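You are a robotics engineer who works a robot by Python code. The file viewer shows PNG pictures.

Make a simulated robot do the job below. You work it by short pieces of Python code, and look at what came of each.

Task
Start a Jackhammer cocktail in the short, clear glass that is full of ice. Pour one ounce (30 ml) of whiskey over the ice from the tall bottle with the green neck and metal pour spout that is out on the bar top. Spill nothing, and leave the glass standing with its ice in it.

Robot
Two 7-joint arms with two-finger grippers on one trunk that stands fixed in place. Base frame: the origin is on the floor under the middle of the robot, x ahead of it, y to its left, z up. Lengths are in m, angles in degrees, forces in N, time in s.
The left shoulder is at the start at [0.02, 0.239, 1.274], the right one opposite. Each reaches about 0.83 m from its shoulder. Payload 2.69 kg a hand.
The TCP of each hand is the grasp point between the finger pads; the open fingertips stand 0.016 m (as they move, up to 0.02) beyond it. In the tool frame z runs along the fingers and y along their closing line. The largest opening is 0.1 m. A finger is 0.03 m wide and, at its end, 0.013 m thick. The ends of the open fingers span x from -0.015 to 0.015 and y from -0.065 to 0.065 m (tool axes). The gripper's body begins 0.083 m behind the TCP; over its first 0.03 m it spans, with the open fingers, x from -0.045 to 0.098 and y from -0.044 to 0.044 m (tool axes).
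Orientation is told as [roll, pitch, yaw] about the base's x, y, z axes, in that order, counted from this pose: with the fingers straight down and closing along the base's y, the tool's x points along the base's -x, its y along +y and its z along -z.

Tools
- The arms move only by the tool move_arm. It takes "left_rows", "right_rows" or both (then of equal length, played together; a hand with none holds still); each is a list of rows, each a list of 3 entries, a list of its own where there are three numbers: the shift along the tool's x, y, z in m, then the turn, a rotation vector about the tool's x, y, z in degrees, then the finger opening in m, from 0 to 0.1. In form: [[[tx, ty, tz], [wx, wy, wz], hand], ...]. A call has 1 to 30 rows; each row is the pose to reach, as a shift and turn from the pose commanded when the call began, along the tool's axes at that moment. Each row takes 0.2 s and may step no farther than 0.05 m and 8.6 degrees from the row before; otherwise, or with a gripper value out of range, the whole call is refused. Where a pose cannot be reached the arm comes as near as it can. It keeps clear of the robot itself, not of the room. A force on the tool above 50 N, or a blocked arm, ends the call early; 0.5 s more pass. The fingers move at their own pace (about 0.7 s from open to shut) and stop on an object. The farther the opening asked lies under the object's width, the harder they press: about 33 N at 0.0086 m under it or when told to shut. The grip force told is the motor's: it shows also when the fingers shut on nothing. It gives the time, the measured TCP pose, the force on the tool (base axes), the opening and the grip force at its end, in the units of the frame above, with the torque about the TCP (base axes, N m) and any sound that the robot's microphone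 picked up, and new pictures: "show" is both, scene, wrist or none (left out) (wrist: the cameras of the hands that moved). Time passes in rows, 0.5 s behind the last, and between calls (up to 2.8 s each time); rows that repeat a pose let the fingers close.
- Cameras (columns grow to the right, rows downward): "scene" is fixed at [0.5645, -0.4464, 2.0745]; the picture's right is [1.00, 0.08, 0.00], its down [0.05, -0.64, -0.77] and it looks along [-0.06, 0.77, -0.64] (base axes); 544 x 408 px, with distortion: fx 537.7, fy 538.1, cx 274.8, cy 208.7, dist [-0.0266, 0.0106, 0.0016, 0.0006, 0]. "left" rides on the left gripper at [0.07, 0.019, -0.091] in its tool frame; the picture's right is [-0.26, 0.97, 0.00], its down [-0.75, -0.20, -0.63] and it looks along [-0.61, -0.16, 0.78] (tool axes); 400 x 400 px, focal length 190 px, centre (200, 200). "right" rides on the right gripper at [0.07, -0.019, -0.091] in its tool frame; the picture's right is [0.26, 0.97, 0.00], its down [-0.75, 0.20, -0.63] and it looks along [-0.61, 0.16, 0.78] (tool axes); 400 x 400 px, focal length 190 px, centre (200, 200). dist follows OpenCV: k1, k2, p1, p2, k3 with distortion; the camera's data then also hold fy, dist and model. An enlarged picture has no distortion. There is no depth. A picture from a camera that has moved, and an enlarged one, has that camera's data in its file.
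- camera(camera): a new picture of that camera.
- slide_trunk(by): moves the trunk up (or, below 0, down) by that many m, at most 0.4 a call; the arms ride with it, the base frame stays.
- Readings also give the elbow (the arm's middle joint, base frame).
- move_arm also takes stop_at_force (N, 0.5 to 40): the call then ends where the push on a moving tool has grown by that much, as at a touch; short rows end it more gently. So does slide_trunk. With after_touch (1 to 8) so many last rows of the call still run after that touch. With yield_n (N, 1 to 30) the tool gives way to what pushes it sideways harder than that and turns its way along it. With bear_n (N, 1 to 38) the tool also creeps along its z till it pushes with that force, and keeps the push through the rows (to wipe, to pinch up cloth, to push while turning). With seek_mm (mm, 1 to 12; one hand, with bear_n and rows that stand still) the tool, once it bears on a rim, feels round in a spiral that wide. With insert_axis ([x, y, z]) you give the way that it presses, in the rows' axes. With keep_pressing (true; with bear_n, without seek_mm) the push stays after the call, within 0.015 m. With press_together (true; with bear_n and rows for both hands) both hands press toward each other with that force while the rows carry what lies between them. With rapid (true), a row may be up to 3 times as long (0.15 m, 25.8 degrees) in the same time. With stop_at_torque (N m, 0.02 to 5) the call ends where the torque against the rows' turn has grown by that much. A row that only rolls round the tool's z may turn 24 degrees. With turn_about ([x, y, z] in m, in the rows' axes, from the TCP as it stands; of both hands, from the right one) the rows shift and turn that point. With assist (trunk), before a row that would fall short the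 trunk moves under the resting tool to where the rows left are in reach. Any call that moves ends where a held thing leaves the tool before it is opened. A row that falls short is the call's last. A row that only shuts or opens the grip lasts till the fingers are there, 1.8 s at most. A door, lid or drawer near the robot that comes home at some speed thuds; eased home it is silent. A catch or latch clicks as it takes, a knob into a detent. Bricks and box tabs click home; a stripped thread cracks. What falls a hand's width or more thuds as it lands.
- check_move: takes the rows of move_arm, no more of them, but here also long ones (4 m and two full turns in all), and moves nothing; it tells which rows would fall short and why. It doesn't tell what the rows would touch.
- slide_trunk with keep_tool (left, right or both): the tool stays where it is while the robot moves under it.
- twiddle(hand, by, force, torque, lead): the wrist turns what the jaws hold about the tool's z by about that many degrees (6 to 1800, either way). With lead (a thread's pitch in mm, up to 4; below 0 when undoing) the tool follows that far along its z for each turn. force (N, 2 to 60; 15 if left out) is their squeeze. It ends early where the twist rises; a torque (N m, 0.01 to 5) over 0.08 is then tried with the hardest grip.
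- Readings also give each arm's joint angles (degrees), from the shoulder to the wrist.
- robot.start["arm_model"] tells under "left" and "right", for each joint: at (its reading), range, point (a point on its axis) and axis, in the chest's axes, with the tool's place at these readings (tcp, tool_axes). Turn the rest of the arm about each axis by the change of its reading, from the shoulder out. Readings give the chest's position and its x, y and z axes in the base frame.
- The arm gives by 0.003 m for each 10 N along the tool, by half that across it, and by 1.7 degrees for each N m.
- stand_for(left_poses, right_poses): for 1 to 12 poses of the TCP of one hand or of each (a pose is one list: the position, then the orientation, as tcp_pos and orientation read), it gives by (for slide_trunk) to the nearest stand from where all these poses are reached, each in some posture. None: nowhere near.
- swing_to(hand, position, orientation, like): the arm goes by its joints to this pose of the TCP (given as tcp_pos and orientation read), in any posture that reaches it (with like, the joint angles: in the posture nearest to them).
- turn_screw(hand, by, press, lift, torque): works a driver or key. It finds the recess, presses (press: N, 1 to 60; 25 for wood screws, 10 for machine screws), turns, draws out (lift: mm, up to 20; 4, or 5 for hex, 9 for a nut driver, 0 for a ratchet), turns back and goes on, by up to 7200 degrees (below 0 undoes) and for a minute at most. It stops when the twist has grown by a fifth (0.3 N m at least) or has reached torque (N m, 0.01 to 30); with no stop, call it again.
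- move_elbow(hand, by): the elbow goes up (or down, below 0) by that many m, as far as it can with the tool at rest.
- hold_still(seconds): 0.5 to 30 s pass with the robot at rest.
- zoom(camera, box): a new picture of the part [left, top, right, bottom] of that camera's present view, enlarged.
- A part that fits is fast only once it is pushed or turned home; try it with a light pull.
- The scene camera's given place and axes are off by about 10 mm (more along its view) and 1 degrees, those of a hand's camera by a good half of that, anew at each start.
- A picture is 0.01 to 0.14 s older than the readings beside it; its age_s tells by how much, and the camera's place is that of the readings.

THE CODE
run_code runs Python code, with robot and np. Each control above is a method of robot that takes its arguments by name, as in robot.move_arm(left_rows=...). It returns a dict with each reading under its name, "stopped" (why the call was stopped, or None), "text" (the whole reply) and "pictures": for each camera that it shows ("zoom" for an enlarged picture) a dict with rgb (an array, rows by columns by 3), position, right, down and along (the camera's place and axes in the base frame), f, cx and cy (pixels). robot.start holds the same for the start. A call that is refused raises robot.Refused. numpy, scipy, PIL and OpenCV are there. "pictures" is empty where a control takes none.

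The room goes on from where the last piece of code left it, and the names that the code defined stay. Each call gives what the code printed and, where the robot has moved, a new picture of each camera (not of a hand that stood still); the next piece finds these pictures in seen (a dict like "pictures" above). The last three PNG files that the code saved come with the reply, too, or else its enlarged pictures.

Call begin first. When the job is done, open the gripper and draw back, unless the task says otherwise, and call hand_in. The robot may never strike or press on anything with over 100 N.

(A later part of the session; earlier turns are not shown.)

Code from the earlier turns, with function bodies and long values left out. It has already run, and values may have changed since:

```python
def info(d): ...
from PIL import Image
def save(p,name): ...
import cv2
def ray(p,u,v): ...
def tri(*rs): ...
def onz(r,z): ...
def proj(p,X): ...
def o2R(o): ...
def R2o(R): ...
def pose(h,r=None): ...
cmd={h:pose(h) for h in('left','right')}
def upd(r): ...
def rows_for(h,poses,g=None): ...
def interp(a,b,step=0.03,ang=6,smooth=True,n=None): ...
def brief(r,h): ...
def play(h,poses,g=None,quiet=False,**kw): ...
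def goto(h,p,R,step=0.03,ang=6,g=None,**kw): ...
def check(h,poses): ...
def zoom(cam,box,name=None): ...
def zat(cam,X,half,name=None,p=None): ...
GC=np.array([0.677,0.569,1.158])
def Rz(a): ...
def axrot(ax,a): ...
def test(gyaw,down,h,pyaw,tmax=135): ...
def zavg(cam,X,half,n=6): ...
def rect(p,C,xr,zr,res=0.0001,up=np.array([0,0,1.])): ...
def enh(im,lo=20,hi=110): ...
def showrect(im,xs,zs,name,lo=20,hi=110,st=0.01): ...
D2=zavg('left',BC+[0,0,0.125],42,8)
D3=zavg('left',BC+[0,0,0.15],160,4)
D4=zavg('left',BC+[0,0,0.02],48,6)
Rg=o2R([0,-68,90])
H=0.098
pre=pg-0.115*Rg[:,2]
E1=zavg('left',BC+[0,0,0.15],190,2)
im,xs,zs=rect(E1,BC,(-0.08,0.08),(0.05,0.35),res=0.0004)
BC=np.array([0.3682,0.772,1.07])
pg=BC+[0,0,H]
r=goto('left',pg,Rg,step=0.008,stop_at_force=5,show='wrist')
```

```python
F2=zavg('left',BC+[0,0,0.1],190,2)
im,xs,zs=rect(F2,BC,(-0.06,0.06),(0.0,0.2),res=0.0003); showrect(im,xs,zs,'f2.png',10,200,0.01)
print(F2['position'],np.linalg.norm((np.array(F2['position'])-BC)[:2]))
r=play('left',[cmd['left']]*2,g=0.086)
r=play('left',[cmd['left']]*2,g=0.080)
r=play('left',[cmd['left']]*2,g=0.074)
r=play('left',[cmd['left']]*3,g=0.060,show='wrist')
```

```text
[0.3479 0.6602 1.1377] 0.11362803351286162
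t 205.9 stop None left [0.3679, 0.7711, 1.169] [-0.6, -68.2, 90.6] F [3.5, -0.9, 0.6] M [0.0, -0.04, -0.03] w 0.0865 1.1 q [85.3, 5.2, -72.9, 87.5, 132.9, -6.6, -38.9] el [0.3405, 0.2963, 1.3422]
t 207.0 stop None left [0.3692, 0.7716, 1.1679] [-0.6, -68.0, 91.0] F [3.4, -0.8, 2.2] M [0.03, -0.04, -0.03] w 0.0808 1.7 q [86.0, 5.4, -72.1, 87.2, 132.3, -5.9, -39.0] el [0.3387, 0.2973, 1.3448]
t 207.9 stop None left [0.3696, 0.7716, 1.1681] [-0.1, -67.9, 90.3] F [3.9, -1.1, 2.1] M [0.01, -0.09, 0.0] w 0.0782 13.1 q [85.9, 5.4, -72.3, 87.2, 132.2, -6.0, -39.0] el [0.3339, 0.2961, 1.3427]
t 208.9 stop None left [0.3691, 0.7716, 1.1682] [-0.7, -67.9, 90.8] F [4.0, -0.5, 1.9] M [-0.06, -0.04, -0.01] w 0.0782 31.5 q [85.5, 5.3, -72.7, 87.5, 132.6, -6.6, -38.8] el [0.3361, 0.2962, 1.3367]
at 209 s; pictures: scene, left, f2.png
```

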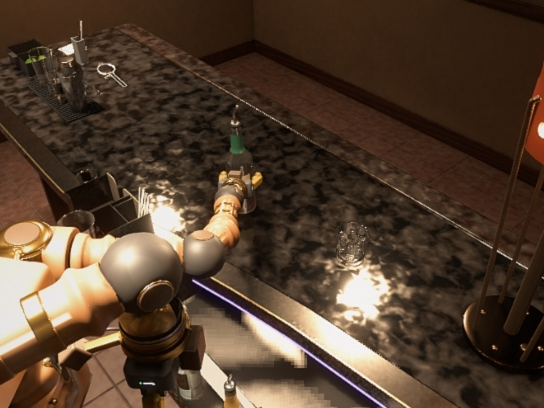

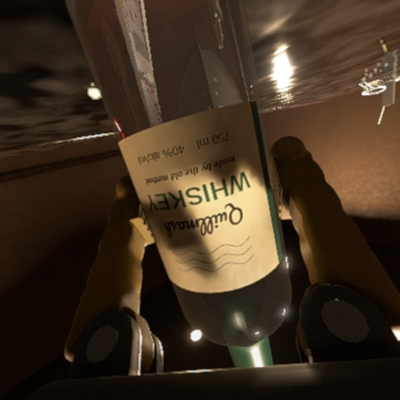

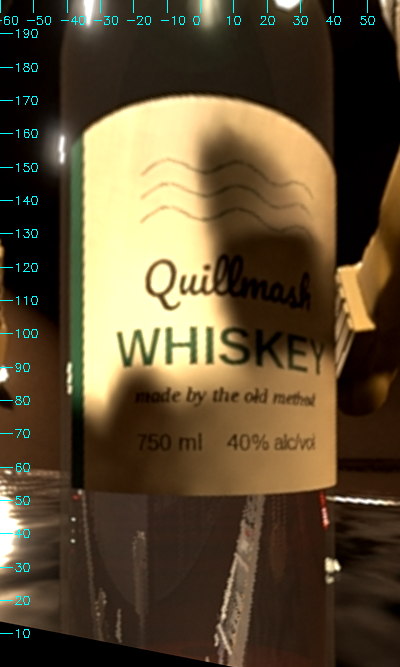

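```python
r=goto('left',pg+[0.004,0,0],Rg,step=0.002)
r=play('left',[cmd['left']]*2,g=0.074)
r=play('left',[cmd['left']]*2,g=0.079)
r=play('left',[cmd['left']]*2,g=0.084)
r=play('left',[cmd['left']]*4,g=0.092,show='wrist')
print(r['left_mean force'])
G5=zoom('scene',[220,100,262,150],'g5.png')
F2=zavg('left',BC+[0,0,0.1],190,2)
im,xs,zs=rect(F2,BC,(-0.07,0.07),(0.0,0.2),res=0.0003); showrect(im,xs,zs,'f2.png',10,200,0.01)
```

```text
t 209.9 stop None left [0.3712, 0.7704, 1.1687] [1.1, -68.1, 89.0] F [0.4, -1.0, 1.6] M [-0.01, 0.33, -0.04] w 0.0782 31.8 q [86.2, 5.5, -71.9, 86.9, 131.6, -5.2, -39.2] el [0.3357, 0.2967, 1.3471]
t 211.1 stop None left [0.3713, 0.7704, 1.1686] [1.4, -67.8, 88.9] F [-1.0, -0.2, 0.5] M [-0.02, 0.37, 0.02] w 0.0782 13.9 q [86.7, 5.6, -71.5, 86.8, 131.2, -5.0, -39.4] el [0.3345, 0.2989, 1.3466]
t 212.2 stop None left [0.3714, 0.7713, 1.1694] [-0.5, -67.9, 90.7] F [1.3, 0.4, -0.4] M [0.0, 0.02, 0.01] w 0.0784 0.6 q [86.4, 5.5, -71.8, 86.8, 131.7, -5.3, -38.9] el [0.3371, 0.2996, 1.3453]
t 212.9 stop None left [0.3712, 0.7715, 1.1691] [-0.8, -68.0, 90.9] F [-0.1, 0.1, 0.0] M [-0.02, 0.0, 0.05] w 0.0837 0.0 q [86.2, 5.5, -72.0, 86.7, 131.8, -5.4, -38.7] el [0.3346, 0.3004, 1.3436]
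t 214.1 stop None left [0.3711, 0.7711, 1.1695] [0.2, -68.0, 90.0] F [-0.5, -0.1, 0.6] M [-0.01, -0.02, -0.01] w 0.0916 0.1 q [86.3, 5.5, -71.8, 86.7, 131.5, -5.1, -38.9] el [0.3365, 0.2985, 1.3437]
[0.06, -0.07, -0.08]
at 214 s; pictures: scene, left, g5.png, f2.png
```

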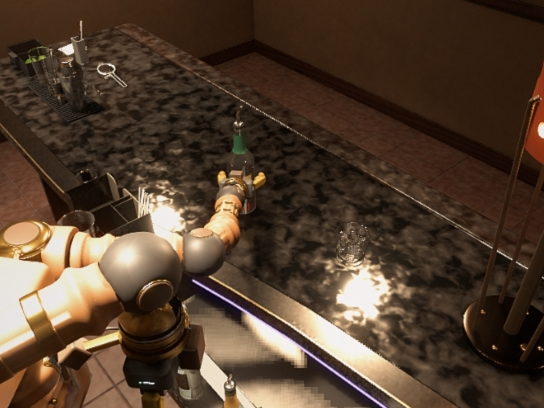

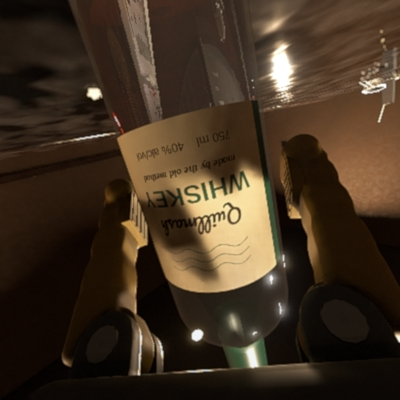

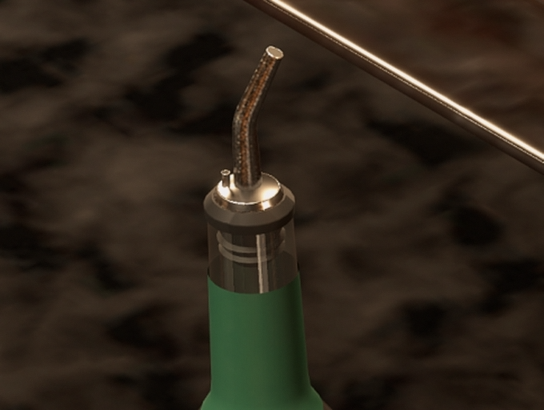

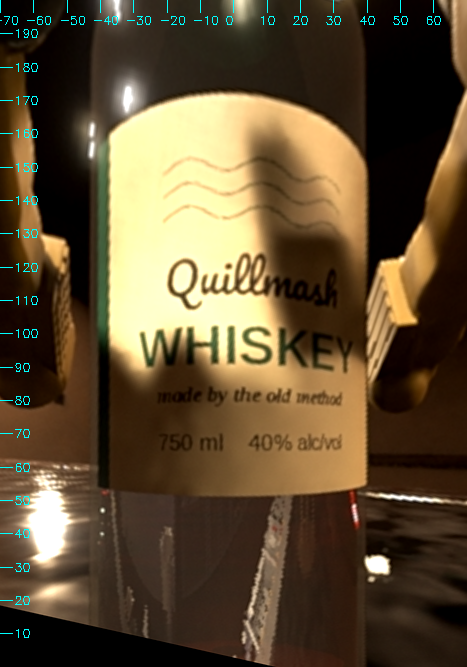

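```python
r=goto('left',pg+[0.0048,0,0],Rg,step=0.002)
for g in (0.084,0.079,0.074,0.06):
    r=play('left',[cmd['left']]*4,g=g); print(r['left_mean force'])
r=play('left',[cmd['left']]*2,show='wrist')
LG=r['pictures']['left']
G6=zoom('scene',[220,100,262,150],'g6.png')
GRASP_cmd=cmd['left']; GRASP_meas=pose('left')
```

```text
t 214.6 stop None left [0.3716, 0.7712, 1.1699] [0.2, -68.0, 90.0] F [-0.2, -0.1, -0.3] M [-0.01, -0.01, 0.0] w 0.0916 0.1 q [86.5, 5.6, -71.7, 86.6, 131.3, -5.0, -38.9] el [0.335, 0.298, 1.3458]
t 215.7 stop None left [0.3729, 0.7722, 1.1682] [-0.5, -67.9, 90.6] F [-0.3, 1.4, -0.1] M [-0.05, 0.03, 0.0] w 0.0838 0.1 q [86.8, 5.7, -71.5, 86.5, 131.2, -5.0, -38.9] el [0.3383, 0.3023, 1.3502]
[-0.11, 0.03, 0.08]
t 216.9 stop None left [0.3729, 0.7722, 1.1679] [-0.7, -67.9, 90.8] F [-1.5, -0.5, 1.3] M [0.04, 0.04, 0.03] w 0.0788 0.5 q [86.6, 5.7, -71.5, 86.4, 131.3, -5.0, -38.8] el [0.3362, 0.299, 1.3481]
[-1.32, -0.1, 0.48]
t 218.1 stop None left [0.3733, 0.7723, 1.168] [0.1, -67.9, 90.2] F [-2.3, -1.0, -0.4] M [-0.03, -0.04, -0.02] w 0.0786 14.1 q [86.9, 5.8, -71.3, 86.3, 130.9, -4.7, -39.0] el [0.3361, 0.2986, 1.3478]
[-1.94, -0.59, 0.1]
t 219.3 stop None left [0.3729, 0.7723, 1.1679] [-0.4, -67.9, 90.6] F [0.2, -0.8, -0.3] M [-0.01, -0.05, -0.03] w 0.0786 31.0 q [86.5, 5.6, -71.7, 86.5, 131.3, -5.1, -38.7] el [0.338, 0.298, 1.3468]
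[-1.5, -1.11, 0.0]
t 219.8 stop None left [0.3729, 0.7723, 1.1679] [-0.4, -67.9, 90.6] F [-0.9, -1.2, 0.1] M [0.01, -0.05, -0.02] w 0.0786 31.7 q [86.5, 5.6, -71.7, 86.5, 131.3, -5.1, -38.7] el [0.338, 0.298, 1.3468]
at 220 s; pictures: scene, left, g6.png
```

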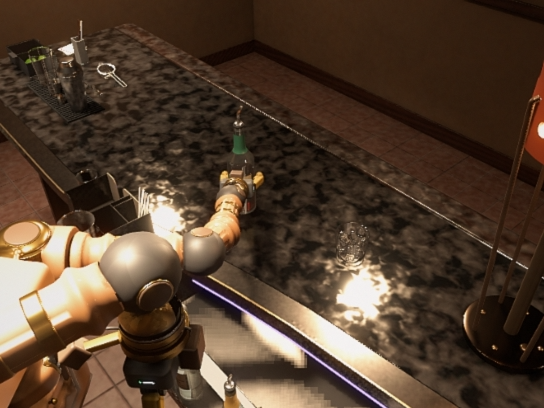

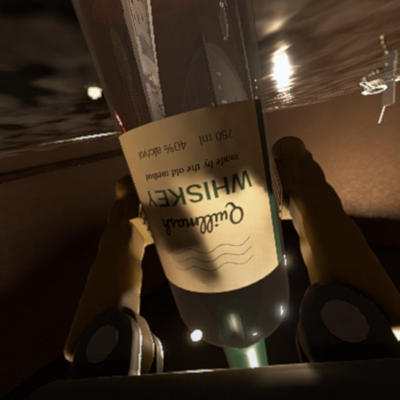

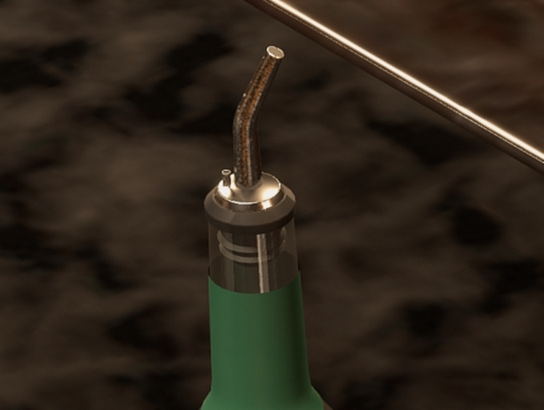

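```python
p0=cmd['left'][0].copy()
r=play('left',interp(cmd['left'],(p0+[0,0,0.06],Rg),n=10),show='wrist')
LH=r['pictures']['left']
r=upd(robot.hold_still(seconds=10)); brief(r,'left'); print(r['left_mean force'])
Image.fromarray(np.hstack([LG['rgb'],LH['rgb']]).astype('uint8')).save('cmp.png')
```

```text
t 223.2 stop None left [0.3729, 0.7705, 1.2278] [-0.3, -67.7, 90.3] F [-0.4, 0.1, -9.9] M [-0.01, 0.02, 0.03] w 0.0779 32.9 q [96.9, 5.1, -72.0, 90.5, 124.8, -5.0, -42.0] el [0.3364, 0.2957, 1.4054]
t 233.2 stop None left [0.3724, 0.7709, 1.2282] [-0.1, -67.7, 90.4] F [-0.7, -1.7, -9.7] M [0.0, 0.02, 0.02] w 0.0779 32.8 q [97.0, 5.2, -72.0, 90.5, 124.8, -5.0, -42.0] el [0.3364, 0.2957, 1.4054]
[0.03, 0.0, -9.91]
at 233 s; pictures: scene, left, cmp.png
```

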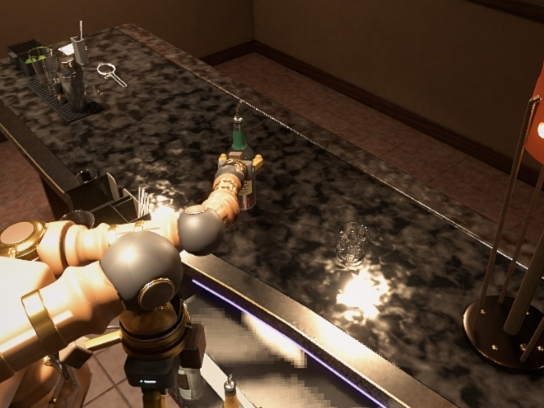

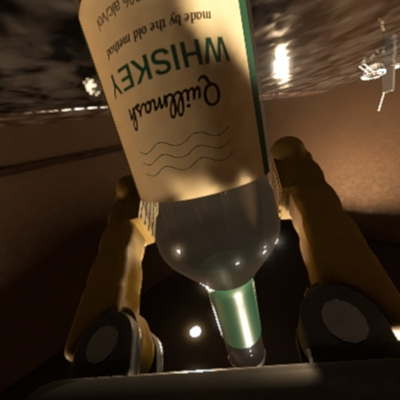

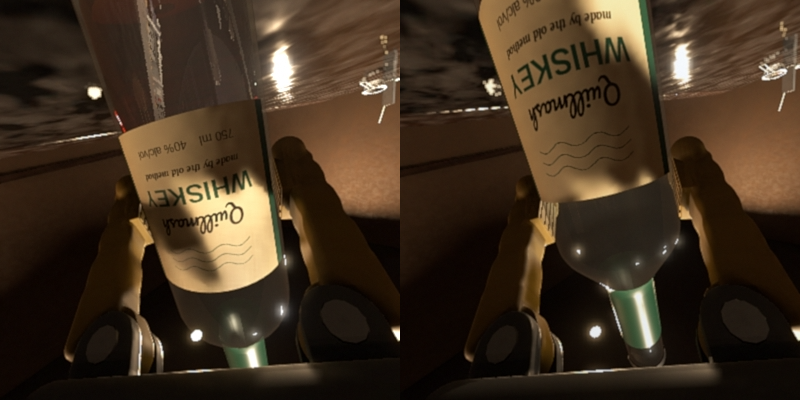

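```python
H1=zoom('scene',[195,95,290,225],'h1.png')
H2=zoom('left',[100,160,200,260],'h2.png')
H3=zoom('left',[235,125,335,225],'h3.png')
F2=zavg('left',BC+[0,0,0.1],190,2)
```

```text
at 233 s; pictures: h1.png, h2.png, h3.png
```

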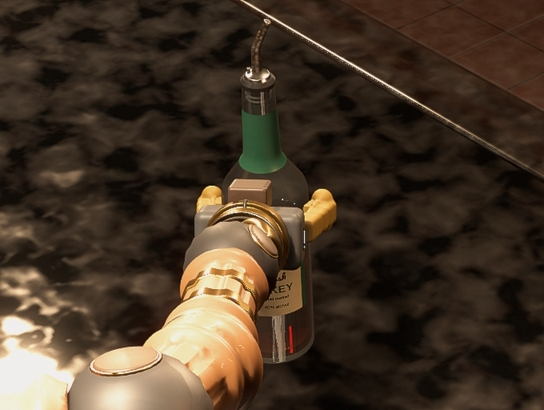

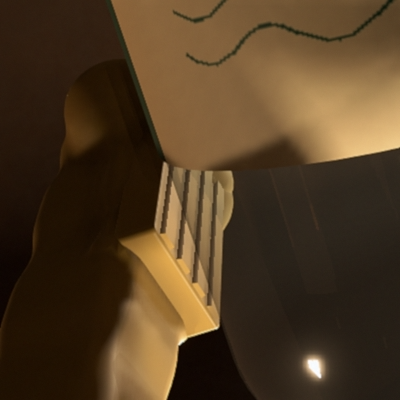

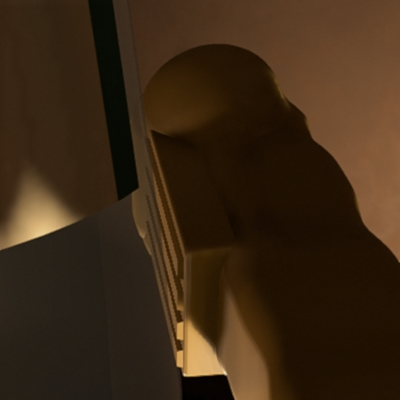

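```python
pl=cmd['left'][0].copy()
for k in range(1,13):
    tgt=(pl-[0,0,0.002*k],Rg)
    r=play('left',[tgt]*4,quiet=True)
    print(k,r['left_tcp_pos'],r['left_orientation'],r['left_mean force'],r['left_moment'],r['left_gripper_width'],r['left_grasp_force'])
    if r['left_mean force'][2]>22: break
```

```text
1 [0.3723, 0.7707, 1.2261] [-0.2, -67.7, 90.4] [0.02, 0.11, -10.14] [0.0, 0.0, -0.02] 0.0779 33.0
2 [0.3725, 0.7718, 1.2245] [-0.2, -67.7, 90.4] [0.21, 0.32, -10.26] [0.01, 0.0, 0.01] 0.0779 33.2
3 [0.3721, 0.7715, 1.2215] [-0.1, -67.7, 90.4] [-0.12, 0.18, -9.85] [-0.03, -0.02, -0.01] 0.0779 32.3
4 [0.3733, 0.7707, 1.2201] [-0.2, -67.7, 90.4] [-0.17, -0.11, -10.18] [0.0, -0.04, -0.02] 0.0779 32.2
5 [0.3719, 0.7707, 1.2178] [-0.1, -67.7, 90.3] [0.21, 0.16, -10.1] [-0.01, 0.01, 0.01] 0.0779 33.2
6 [0.3709, 0.7721, 1.2152] [-0.2, -67.7, 90.4] [0.01, 0.28, -9.93] [0.01, -0.02, -0.01] 0.0779 32.8
7 [0.3727, 0.7707, 1.2153] [-0.2, -67.8, 90.4] [0.3, 0.64, -8.19] [0.02, 0.04, -0.03] 0.0779 32.9
8 [0.3724, 0.7705, 1.2153] [-0.6, -68.0, 90.8] [0.7, 1.38, -1.68] [0.01, -0.08, 0.0] 0.0779 33.3
9 [0.3725, 0.7702, 1.2154] [-0.5, -68.1, 90.7] [0.78, 2.7, 4.8] [0.04, -0.06, -0.02] 0.0779 33.1
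ERR 0.0070178344238088445 time_s: 242.5
left_tcp_pos: [0.371, 0.7707, 1.2146]
left_orientation: [-0.5, -68.1, 90.8]
left_ft_force: [0.6, 3.5, 9.3]
left_mean force: [1.03, 3.76, 8.28]
left_moment: [-0.05, -0.04, 0.0]
left_gripper_width: 0.0779
left_grasp_force: 32.6
left_joint angles: [93.7, 5.0, -72.5, 89.8, 125.9, -5.4, -39.9]
left_elbow: [0.3395, 0.2978, 1.3868]
right_tcp_pos: [0.4167, -0.1212, 1.52]
right_orientation: [-0.2, 0.0, 0.0]
right_ft_force: [-0.4, 0.6, -0.1]
right_mean force: [-0.51, -0.09, 0.34]
right_moment: [0.01, -0.03, 0.01]
right_gripper_width: 0.1
right_grasp_force: 0.0
right_joint angles: [160.2, 12.5, 43.7, 75.9, -23.3, -96.4, 37.2]
right_elbow: [0.1492, -0.2858, 1.6691]
left joints allow a turn about the tool's z of: [360.0, -250.0]
trunk travel left (down, up): [-0.6, 0.09]
chest position: [0.0226, 0.0004, 1.3748]
chest axes: [[0.9999, 0.0, -0.017], [0.0, 1.0, 0.0004], [0.017, -0.0004, 0.9999]]
10 [0.371, 0.7707, 1.2146] [-0.5, -68.1, 90.8] [1.03, 3.76, 8.28] [-0.05, -0.04, 0.0] 0.0779 32.6
ERR 0.009133454987024088 time_s: 243.4
left_tcp_pos: [0.3708, 0.7703, 1.2147]
left_orientation: [-0.7, -68.3, 91.0]
left_ft_force: [1.3, 3.6, 13.3]
left_mean force: [1.56, 3.93, 12.17]
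left_moment: [-0.02, -0.01, -0.01]
left_gripper_width: 0.0779
left_grasp_force: 32.7
left_joint angles: [93.5, 5.0, -72.6, 89.8, 126.1, -5.4, -39.7]
left_elbow: [0.3393, 0.2945, 1.3866]
right_tcp_pos: [0.4176, -0.1226, 1.5189]
right_orientation: [-0.2, 0.0, 0.0]
right_ft_force: [-0.2, -0.7, -0.3]
right_mean force: [-0.07, -0.03, 0.28]
right_moment: [0.0, 0.0, 0.0]
right_gripper_width: 0.1
right_grasp_force: 0.1
right_joint angles: [160.2, 12.5, 43.7, 75.9, -23.3, -96.4, 37.2]
right_elbow: [0.1492, -0.2858, 1.6691]
left joints allow a turn about the tool's z of: [360.0, -250.0]
trunk travel left (down, up): [-0.6, 0.09]
chest position: [0.0224, 0.0001, 1.3749]
chest axes: [[0.9999, 0.0, -0.0169], [0.0, 1.0, 0.0007], [0.0169, -0.0007, 0.9999]]
11 [0.3708, 0.7703, 1.2147] [-0.7, -68.3, 91.0] [1.56, 3.93, 12.17] [-0.02, -0.01, -0.01] 0.0779 32.7
ERR 0.01106797181058907 time_s: 244.3
left_tcp_pos: [0.3706, 0.7705, 1.2147]
left_orientation: [-0.9, -68.2, 91.2]
left_ft_force: [2.0, 3.5, 16.3]
left_mean force: [2.22, 3.66, 16.18]
left_moment: [-0.12, -0.05, -0.01]
left_gripper_width: 0.0779
left_grasp_force: 32.7
left_joint angles: [93.5, 5.1, -72.5, 89.6, 126.0, -5.4, -39.7]
left_elbow: [0.3388, 0.2952, 1.3866]
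right_tcp_pos: [0.4182, -0.1236, 1.52]
right_orientation: [-0.1, 0.0, 0.0]
right_ft_force: [-0.6, 0.4, -0.4]
right_mean force: [0.03, -0.56, -0.07]
right_moment: [-0.01, 0.01, 0.01]
right_gripper_width: 0.1
right_grasp_force: 0.1
right_joint angles: [160.2, 12.5, 43.7, 75.9, -23.3, -96.4, 37.2]
right_elbow: [0.1492, -0.2858, 1.6691]
left joints allow a turn about the tool's z of: [360.0, -250.0]
trunk travel left (down, up): [-0.6, 0.09]
chest position: [0.0237, -0.0014, 1.3752]
chest axes: [[0.9999, 0.0, -0.0168], [0.0, 1.0, 0.0011], [0.0168, -0.0011, 0.9999]]
12 [0.3706, 0.7705, 1.2147] [-0.9, -68.2, 91.2] [2.22, 3.66, 16.18] [-0.12, -0.05, -0.01] 0.0779 32.7
at 244 s; pictures: scene, right, left
```

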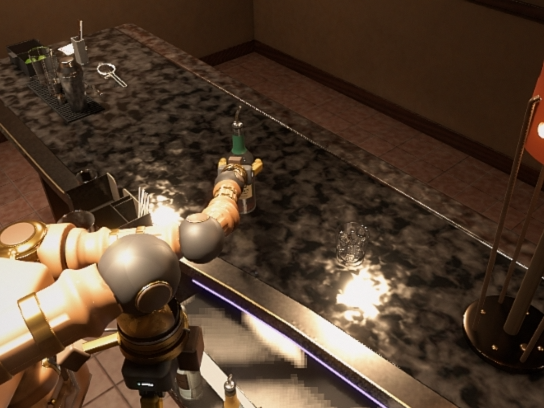

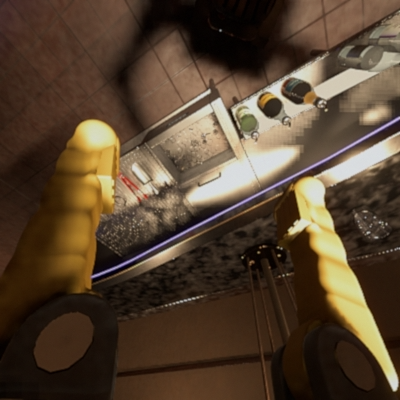

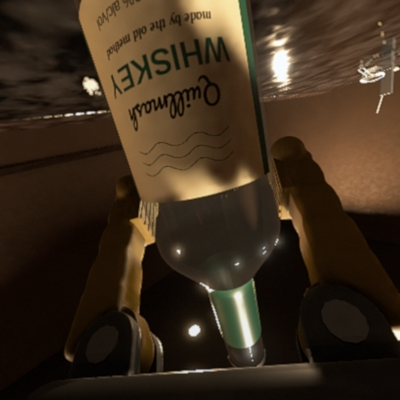

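```python
r=goto('left',pl-[0,0,0.0165],Rg,step=0.002)
r=play('left',[cmd['left']]*4); print(r['left_mean force'])
for g in (0.074,0.079,0.084,0.1):
    r=play('left',[cmd['left']]*4,g=g); print(r['left_mean force'])
G7=zoom('scene',[220,100,262,150],'g7.png')
LI=robot.camera(camera='left')['pictures']['left']
F2=zavg('left',BC+[0,0,0.1],190,2)
im,xs,zs=rect(F2,BC,(-0.07,0.07),(0.0,0.3),res=0.0004); showrect(im,xs,zs,'f2.png',10,200,0.02)
```

```text
t 245.7 stop None left [0.3711, 0.7704, 1.2147] [-0.4, -68.1, 90.7] F [-0.1, 2.7, 2.6] M [0.08, 0.0, 0.04] w 0.0779 33.4 q [93.7, 4.8, -72.6, 90.0, 125.7, -5.5, -39.6] el [0.3413, 0.2934, 1.3861]
t 246.5 stop None left [0.3712, 0.7705, 1.2146] [-0.2, -68.0, 90.6] F [-0.5, 3.1, 1.7] M [0.04, -0.01, -0.01] w 0.0779 32.6 q [93.7, 4.8, -72.6, 90.0, 125.7, -5.6, -39.6] el [0.3382, 0.2943, 1.3873]
[0.12, 3.4, 2.06]
t 248.7 stop None left [0.372, 0.7705, 1.2145] [0.1, -68.1, 90.0] F [0.2, 0.1, -11.1] M [-0.01, 0.01, 0.0] w 0.0779 14.2 q [93.8, 4.7, -72.7, 90.2, 125.4, -5.7, -39.6] el [0.339, 0.2964, 1.3862]
[-0.27, 0.08, -8.3]
t 250.4 stop None left [0.3721, 0.7692, 1.2163] [-0.6, -67.9, 90.9] F [-0.6, 0.3, -0.1] M [0.0, 0.01, 0.02] w 0.0787 0.0 q [94.0, 4.9, -72.4, 89.9, 125.3, -5.5, -39.5] el [0.3373, 0.2956, 1.3879]
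[0.11, 0.1, -1.48]
t 251.5 stop None left [0.3725, 0.7692, 1.2162] [0.3, -67.8, 89.9] F [0.2, 0.0, 0.7] M [0.01, -0.01, 0.05] w 0.0837 0.0 q [94.4, 5.0, -72.0, 89.7, 124.8, -4.9, -39.7] el [0.3369, 0.2949, 1.3896]
[-0.12, 0.11, 0.11]
t 253.1 stop None left [0.3734, 0.7699, 1.2146] [0.0, -68.0, 90.3] F [-0.5, -0.1, 0.0] M [0.01, -0.01, 0.01] w 0.0998 0.0 q [94.3, 5.2, -72.0, 89.5, 124.8, -4.9, -39.6] el [0.338, 0.2936, 1.3931]
[0.15, 0.11, 0.23]
at 253 s; pictures: scene, left, g7.png, f2.png
```

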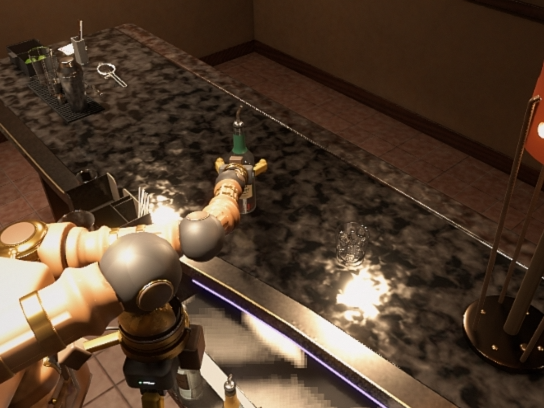

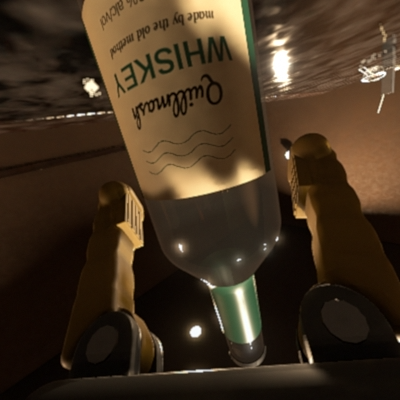

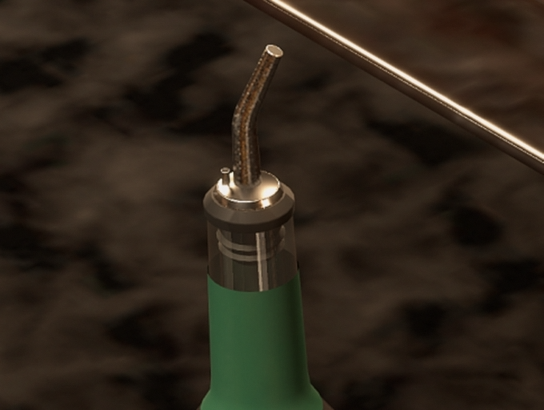

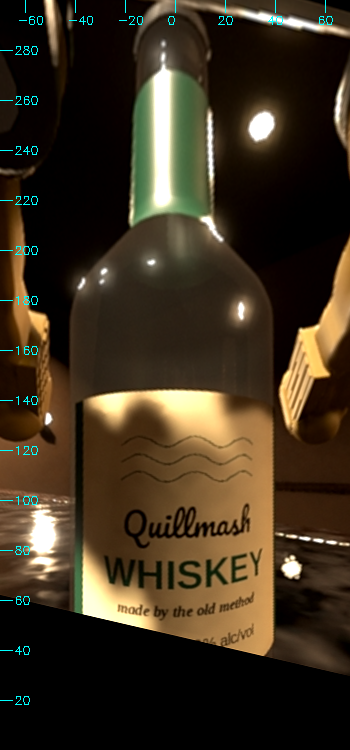

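```python
cmd['left']=(np.array([0.373,0.7700,1.2148]),Rg)
Rg=o2R([0,-85,90]); pg=np.array([0.3723,0.7725,1.07+0.128])
check('left',[(pg,Rg)])
r=goto('left',[0.3723,0.7725,1.2148],Rg,ang=3,step=0.01)
r=goto('left',pg,Rg,step=0.005,stop_at_force=5,show='wrist')
J1=zoom('scene',[195,110,290,240],'j1.png')
```

```text
every row is in reach
t 255.3 stop None left [0.3722, 0.7731, 1.2116] [-1.8, -84.8, 92.1] F [0.4, 0.0, 0.4] M [-0.04, 0.0, 0.0] w 0.0998 0.1 q [71.6, 0.9, -85.2, 87.8, 135.0, -0.2, -25.6] el [0.3247, 0.273, 1.2733]
t 257.0 stop None left [0.3722, 0.7738, 1.1943] [-2.3, -84.9, 92.6] F [0.1, -0.3, 0.2] M [-0.03, 0.01, 0.0] w 0.0998 0.0 q [70.1, 1.1, -84.1, 86.3, 135.0, 1.5, -24.2] el [0.3216, 0.2742, 1.2644]
at 257 s; pictures: scene, left, j1.png
```

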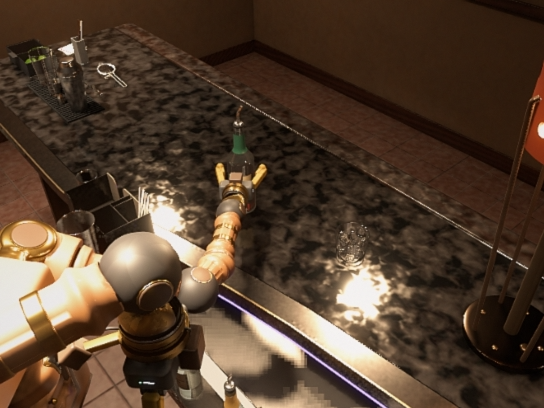

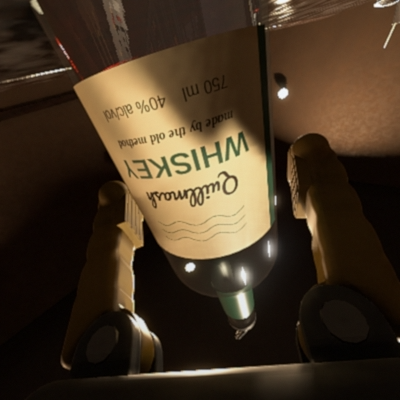

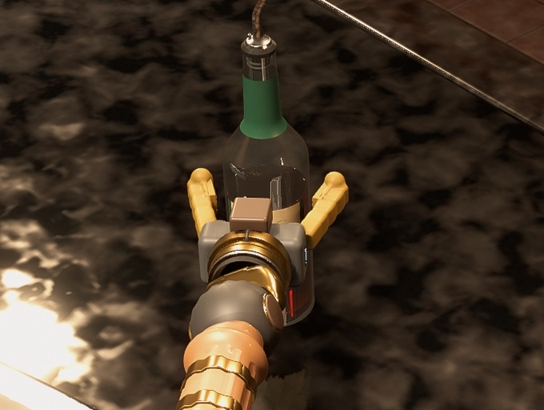

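```python
cmd['left']=(np.array([0.3722,0.7735,1.1945]),Rg)
for g in (0.084,0.079,0.074,0.0):
    r=play('left',[cmd['left']]*4,g=g); print(r['left_mean force'])
r=play('left',[cmd['left']]*2,show='wrist'); LG=r['pictures']['left']
pg=cmd['left'][0].copy()
def pr(k,r): print(k,r['left_tcp_pos'],r['left_mean force'],r['left_moment'],r['left_gripper_width'],r['left_grasp_force'])
for dz in (-2,-4,-6,-3,0,2,4,6,8,10):
    r=play('left',[(pg+[0,0,dz/1000],Rg)]*4,quiet=True); pr(dz,r)
LH=robot.camera(camera='left')['pictures']['left']
Image.fromarray(np.hstack([LG['rgb'],LH['rgb']]).astype('uint8')).save('cmp.png')
```

```text
t 258.5 stop None left [0.372, 0.7739, 1.194] [-3.4, -85.0, 93.6] F [0.4, 1.0, 0.0] M [0.0, -0.01, 0.04] w 0.0836 0.0 q [70.0, 1.1, -84.2, 86.3, 135.1, 1.5, -24.0] el [0.3221, 0.2739, 1.2613]
[0.12, 0.13, -0.11]
t 259.6 stop None left [0.3709, 0.7729, 1.1952] [-4.4, -84.9, 94.6] F [-0.5, 0.1, -0.4] M [-0.04, 0.0, 0.01] w 0.0791 0.1 q [69.9, 1.2, -84.3, 86.2, 135.1, 1.5, -23.9] el [0.3198, 0.2753, 1.2629]
[-0.25, 0.06, -0.06]
t 261.0 stop None left [0.3719, 0.773, 1.1955] [0.0, -85.1, 90.3] F [1.7, 1.1, 2.8] M [-0.05, 0.13, -0.01] w 0.0772 10.0 q [70.0, 1.1, -84.2, 86.3, 134.9, 1.5, -24.1] el [0.3211, 0.2723, 1.2613]
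[0.8, 0.52, 1.42]
t 262.2 stop None left [0.3721, 0.7731, 1.1954] [0.8, -85.1, 89.5] F [2.1, -1.2, 2.0] M [-0.05, 0.1, 0.0] w 0.0772 31.1 q [70.1, 1.2, -84.1, 86.2, 134.8, 1.6, -24.2] el [0.3211, 0.2735, 1.2624]
[1.62, -0.22, 2.21]
t 262.7 stop None left [0.3721, 0.773, 1.1954] [0.7, -85.0, 89.5] F [1.9, -0.3, 3.0] M [-0.09, 0.01, 0.05] w 0.0772 31.5 q [70.1, 1.2, -84.1, 86.2, 134.8, 1.6, -24.1] el [0.3211, 0.2735, 1.2624]
-2 [0.372, 0.7731, 1.1954] [1.8, -0.16, 4.25] [-0.11, 0.11, 0.0] 0.0772 30.9
-4 [0.372, 0.773, 1.1954] [2.58, 0.84, 8.95] [-0.24, 0.08, -0.05] 0.0772 31.4
ERR 0.007024243731534489 time_s: 265.4
left_tcp_pos: [0.3719, 0.773, 1.1955]
left_orientation: [0.2, -85.2, 90.2]
left_ft_force: [3.6, 0.5, 13.1]
left_mean force: [3.27, 1.4, 13.49]
left_moment: [-0.24, 0.15, -0.04]
left_gripper_width: 0.0772
left_grasp_force: 31.2
left_joint angles: [70.2, 1.4, -83.9, 85.8, 134.6, 2.0, -24.0]
left_elbow: [0.319, 0.2733, 1.2646]
right_tcp_pos: [0.4166, -0.1222, 1.5189]
right_orientation: [-0.1, 0.0, 0.0]
right_ft_force: [-0.2, -0.1, -0.2]
right_mean force: [-0.29, 0.24, -0.28]
right_moment: [-0.02, -0.03, -0.02]
right_gripper_width: 0.1
right_grasp_force: 0.0
right_joint angles: [160.2, 12.5, 43.7, 75.9, -23.3, -96.4, 37.2]
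right_elbow: [0.1492, -0.2858, 1.6691]
left joints allow a turn about the tool's z of: [170.0, -220.0]
trunk travel left (down, up): [-0.602, 0.088]
chest position: [0.0238, -0.002, 1.3743]
chest axes: [[0.9999, 0.0, -0.0171], [0.0, 1.0, 0.0012], [0.0171, -0.0012, 0.9999]]
-6 [0.3719, 0.773, 1.1955] [3.27, 1.4, 13.49] [-0.24, 0.15, -0.04] 0.0772 31.2
-3 [0.372, 0.7731, 1.1954] [2.83, 0.13, 8.8] [-0.1, 0.13, -0.03] 0.0772 31.6
0 [0.372, 0.7731, 1.1954] [1.28, -0.56, 2.87] [0.03, 0.06, 0.03] 0.0772 31.8
2 [0.372, 0.7733, 1.1955] [-0.18, -1.24, -1.96] [0.03, 0.05, 0.03] 0.0772 30.7
4 [0.3722, 0.7731, 1.1958] [-0.37, -0.31, -8.7] [0.02, -0.03, -0.03] 0.0772 30.8
6 [0.3723, 0.7754, 1.1972] [-0.28, 0.03, -10.13] [-0.01, 0.01, 0.0] 0.0772 31.1
8 [0.3731, 0.7736, 1.1999] [-0.19, 0.07, -10.03] [-0.01, -0.01, 0.0] 0.0772 31.5
10 [0.3719, 0.7749, 1.2038] [-0.01, 0.15, -9.86] [0.01, -0.02, -0.01] 0.0772 31.3
at 272 s; pictures: scene, left, cmp.png
```

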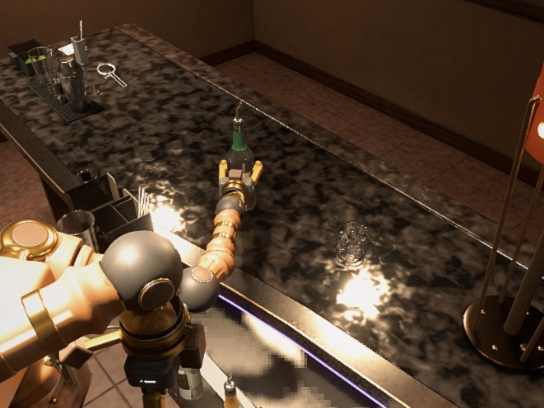

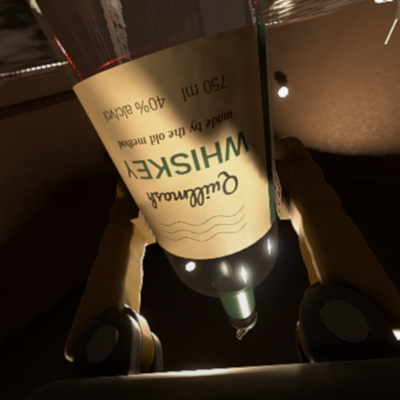

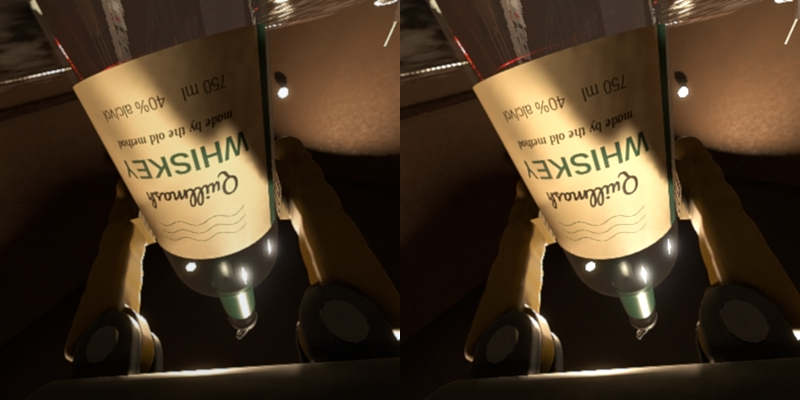

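```python
GRASP=(pg.copy(),Rg.copy())
K0=zoom('left',[207,285,274,352],'k0.png')
r=play('left',interp(cmd['left'],(pg+[0,0,0.06],Rg),n=10),show='wrist')
LH=r['pictures']['left']
K1=zoom('left',[207,285,274,352],'k1.png')
Image.fromarray(np.hstack([LG['rgb'],LH['rgb']]).astype('uint8')).save('cmp.png')
cmd['right']=pose('right')
for p,o in [([0.60,0.25,1.22],[0,-55,70]),([0.62,0.20,1.22],[0,-55,70]),([0.66,0.22,1.25],[0,-50,80]),([0.58,0.30,1.24],[0,-55,60]),([0.70,0.15,1.24],[0,-55,80])]:
    print(p,o); check('right',[(np.array(p),o2R(o))])
```

```text
t 274.7 stop None left [0.3698, 0.7736, 1.2549] [-1.4, -85.0, 91.5] F [0.3, -0.7, -10.6] M [0.01, -0.01, 0.01] w 0.0772 30.5 q [75.1, 0.2, -88.7, 91.6, 131.2, -4.6, -25.2] el [0.3306, 0.2696, 1.2909]
[0.6, 0.25, 1.22] [0, -55, 70]
every row is in reach
[0.62, 0.2, 1.22] [0, -55, 70]
every row is in reach
[0.66, 0.22, 1.25] [0, -50, 80]
right hand would fall short: row 1 (row 1: the arm is stretched; short by 0.079 m and 14.0 degrees; no clear posture reaches the last pose from here; with assist the robot looks for a place from which the rows are in reach)
[0.58, 0.3, 1.24] [0, -55, 60]
right hand would fall short: row 1 (row 1: joint 2 at its end (1 is at the shoulder); short by 0.007 m and 1.0 degrees; no clear posture reaches the last pose from here; with assist the robot looks for a place from which the rows are in reach)
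[0.7, 0.15, 1.24] [0, -55, 80]
right hand would fall short: row 1 (row 1: the arm is stretched; short by 0.077 m and 15.0 degrees; no clear posture reaches the last pose from here; with assist the robot looks for a place from which the rows are in reach)
at 275 s; pictures: scene, left, k0.png, k1.png, cmp.png
```

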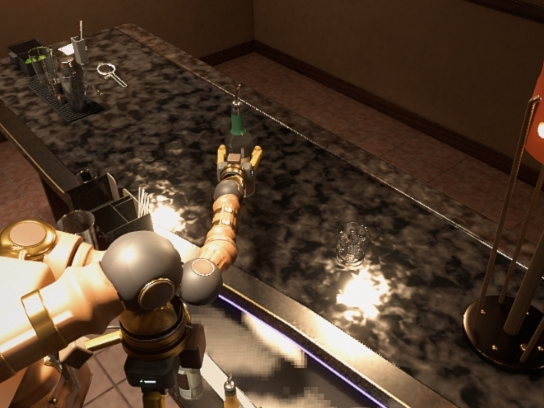

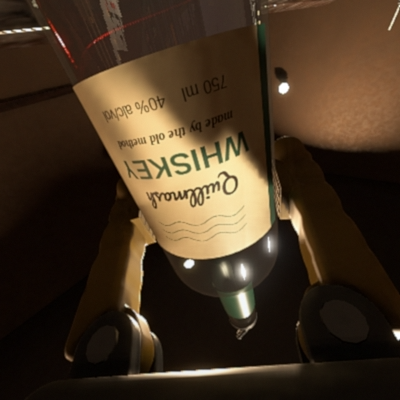

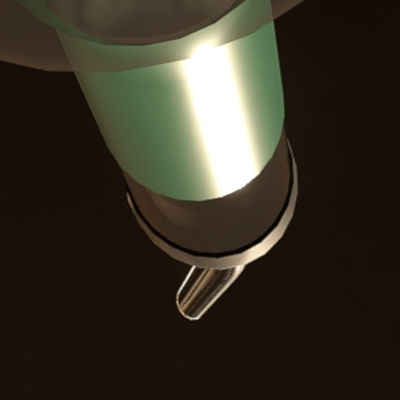

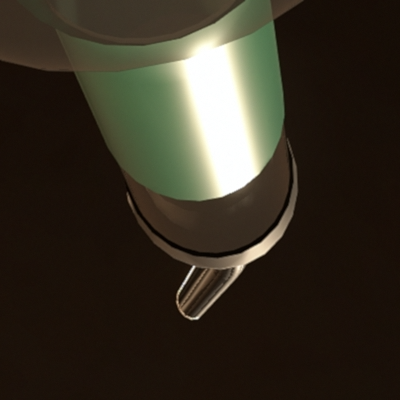

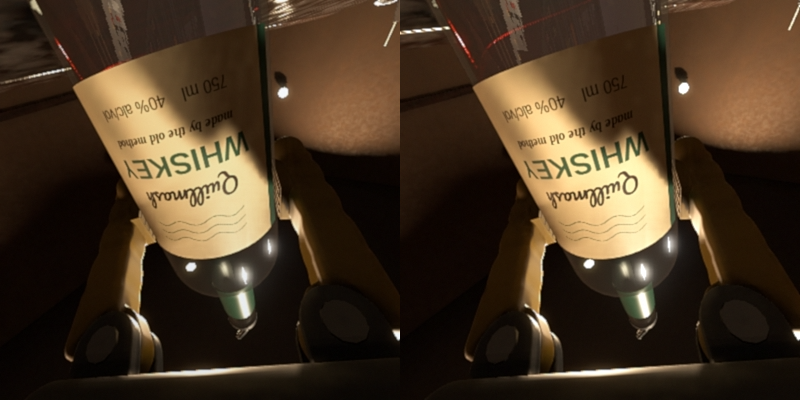

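```python
def bpose(p,pyaw,t=0): return (np.array(p,float),Rz(pyaw)@axrot([0,1,0],t)@Rg)
MP=bpose([0.525,0.70,1.26],-45)
check('left',[MP])
r=goto('left',*MP,step=0.015,ang=4,show='wrist')
RP=(np.array([0.60,0.24,1.25]),o2R([0,-52,72]))
check('right',[(np.array([0.56,0.1,1.42]),o2R([0,-30,45])),RP])
r=goto('right',[0.56,0.1,1.42],o2R([0,-30,45]),show='wrist')
```

```text
every row is in reach
t 279.8 stop None left [0.5232, 0.7007, 1.259] [-1.1, -84.9, 46.3] F [-0.3, 0.0, -10.6] M [0.04, -0.03, 0.01] w 0.0768 30.8 q [108.8, 9.1, -53.9, 93.1, 8.0, 51.9, 44.4] el [0.3234, 0.3125, 1.4595]
every row is in reach
t 284.0 stop None right [0.5603, 0.0998, 1.4232] [0.1, -30.2, 44.9] F [-0.6, 0.1, 0.6] M [0.01, 0.01, -0.02] w 0.1 0.1 q [136.5, -4.1, 55.6, 61.9, -36.1, -56.8, 5.5] el [0.2511, -0.1918, 1.5976]
at 284 s; pictures: scene, right, left
```

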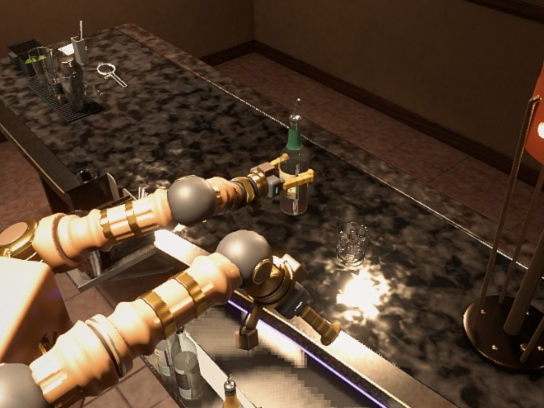

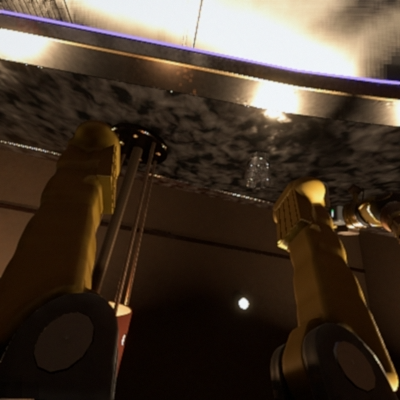

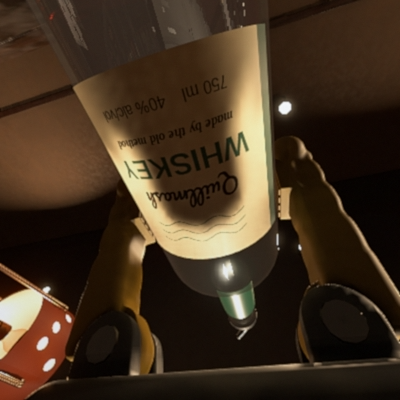

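```python
r=goto('right',*RP,show='wrist')
RA=r['pictures']['right']; print(RA['position'])
Q1=zat('right',GC+[0,0,-0.02],34,'q1.png',RA)
Q2=zat('right',MP[0]+[0,0,0.04],70,'q2.png',RA)
```

```text
t 286.9 stop None right [0.5992, 0.2415, 1.2526] [0.5, -51.9, 71.9] F [0.4, 0.3, 1.1] M [0.03, -0.02, -0.01] w 0.1 0.0 q [100.2, -14.5, 68.2, 41.2, -37.0, -34.7, -36.8] el [0.3224, -0.1334, 1.4208]
[0.5818 0.1255 1.2546]
at 287 s; pictures: scene, right, q1.png, q2.png
```

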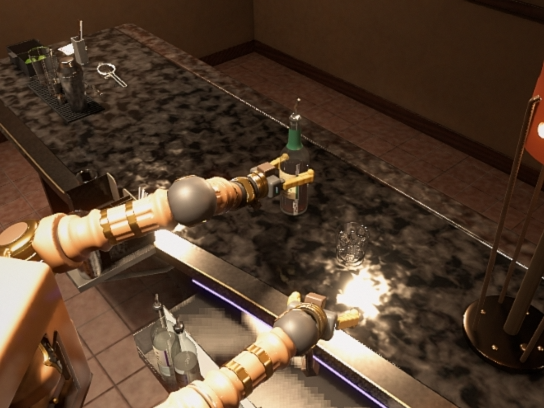

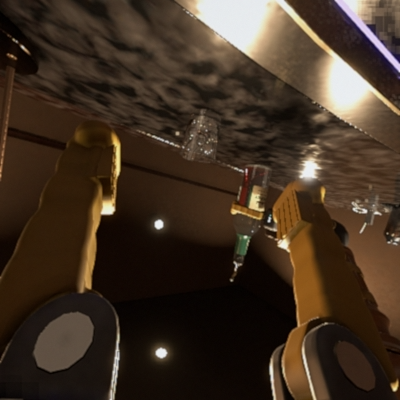

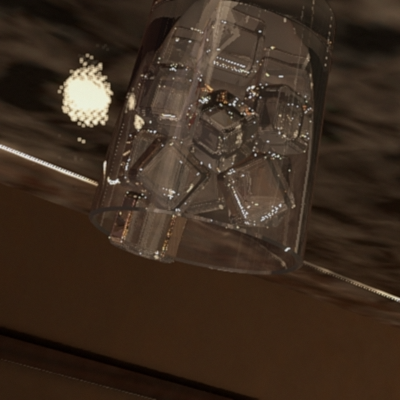

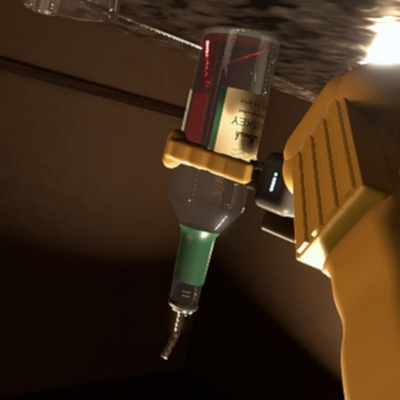

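```python
import time
GP=bpose([0.575,0.43,1.29],-100)
check('left',[GP])
r=goto('left',*GP,step=0.015,ang=4,show='wrist')
t0=time.time()
def weigh(n):
    w=[]
    for i in range(n):
        r=upd(robot.hold_still(seconds=30)); w.append(r['left_mean force'][2])
    print(w,np.mean(w)); return w
W0=weigh(2); print(time.time()-t0)
RA=robot.camera(camera='right')['pictures']['right']
Q2=zat('right',GP[0]+[0,0,0.0],60,'q2.png',RA)
```

```text
every row is in reach
t 293.6 stop None left [0.5739, 0.4299, 1.2912] [-2.7, -85.2, -7.2] F [0.4, 0.0, -10.8] M [0.0, -0.03, -0.03] w 0.0768 30.5 q [115.7, -5.9, -52.2, 110.6, -25.8, 95.0, 49.8] el [0.3185, 0.2298, 1.4991]
[-9.97, -9.9] -9.935
151.89828181266785
at 354 s; pictures: scene, left, q2.png
```

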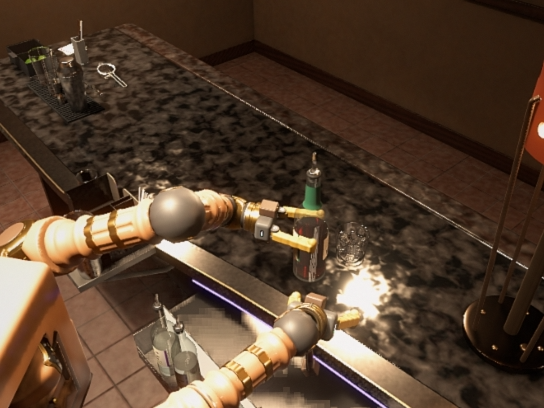

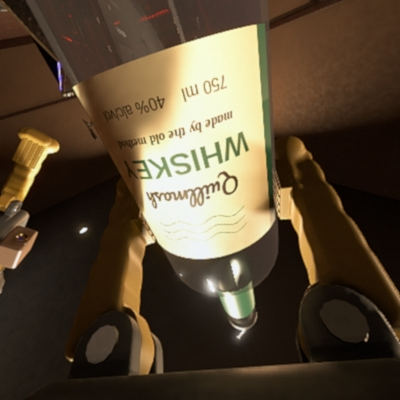

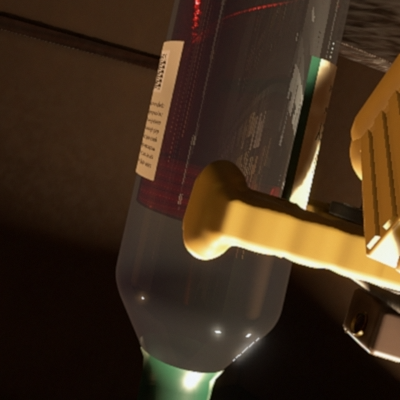

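```python
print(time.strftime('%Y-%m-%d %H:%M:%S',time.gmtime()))
GP=bpose([0.585,0.42,1.255],-105)
r=goto('left',*GP,step=0.01,ang=3)
r=upd(robot.hold_still(seconds=2))
def gauge(name,n=5):
    p,R=pose('left'); Rb=R@Rg.T
    C=p-Rb@np.array([0,0,0.1254])
    Z=zavg('right',C+[0.008,0,0.125],34,n)
    im,xs,zs=rect(Z,C,(-0.045,0.045),(0.10,0.15)); showrect(im,xs,zs,name,20,130,0.005)
    print('cam',Z['position'],'C',C,'tilt',np.degrees(Rb[:2,2]))
    return im,xs,zs,Z,C
GA0=gauge('ga0.png')
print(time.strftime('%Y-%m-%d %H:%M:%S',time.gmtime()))
```

```text
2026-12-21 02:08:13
t 355.1 stop None left [0.5825, 0.4206, 1.2574] [-2.9, -85.0, -12.0] F [0.1, 0.2, -9.8] M [0.02, -0.03, -0.01] w 0.0768 31.3 q [110.7, -3.2, -50.1, 105.0, -26.6, 97.6, 47.6] el [0.3301, 0.2434, 1.4721]
cam [0.5817 0.124  1.2536] C [0.5824 0.4199 1.1319] tilt [0.0619 0.263 ]
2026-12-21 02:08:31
at 357 s; pictures: scene, left, ga0.png
```

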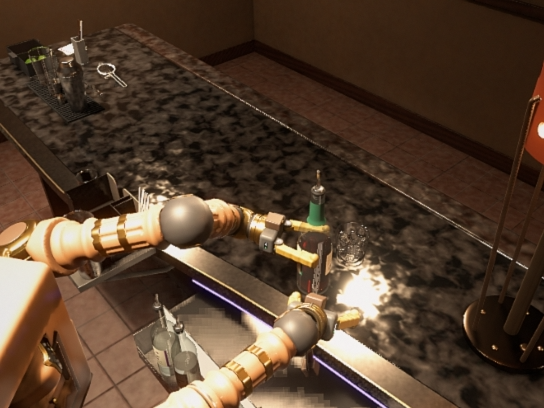

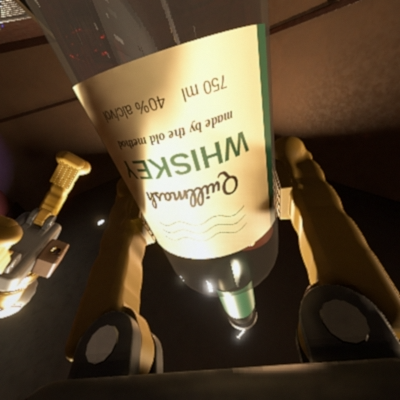

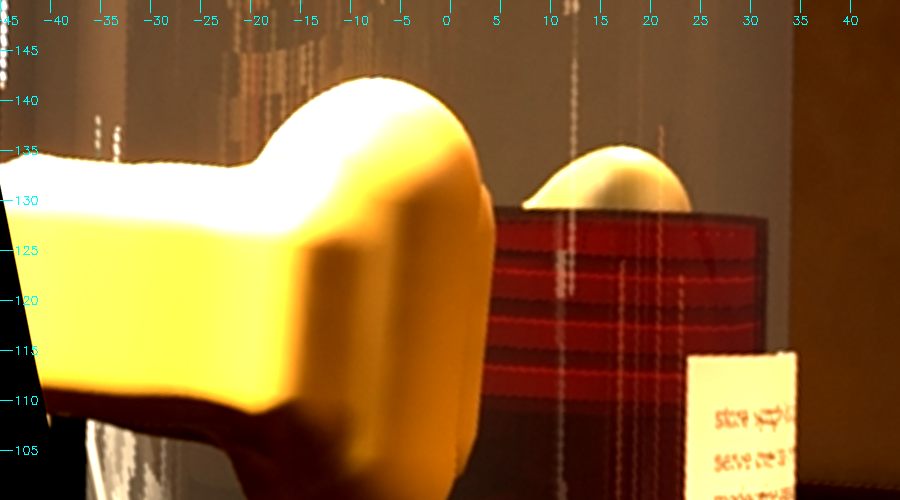

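```python
W0=weigh(4)
GA0=gauge('ga0.png')
def edges(G):
    im,xs,zs=G[:3]
    g=im[...,1]
    out=[]
    for x0,x1,z0,z1 in [(0.006,0.010,0.116,0.135),(0.026,0.030,0.116,0.135),(0.026,0.032,0.1115,0.118)]:
        m=(xs>=x0)&(xs<=x1); prof=g[:,m].mean(1); d=np.abs(np.gradient(cv2.GaussianBlur(prof[:,None],(1,0),2)[:,0]))
        k=np.where((zs>=z0)&(zs<=z1))[0]; i=k[np.argmax(d[k])]
        w=d[i-4:i+5]; out.append(1000*(zs[i-4:i+5]@w)/w.sum())
    print(np.round(out,2),'diff',round(out[1]-out[2],2)); return out
E0=edges(GA0)
```

```text
[-9.9, -9.93, -9.96, -9.94] -9.9325
cam [0.5817 0.124  1.2536] C [0.5824 0.4199 1.1319] tilt [0.0619 0.263 ]
[129.11 128.5  114.3 ] diff 14.2
at 477 s; pictures: scene, ga0.png
```

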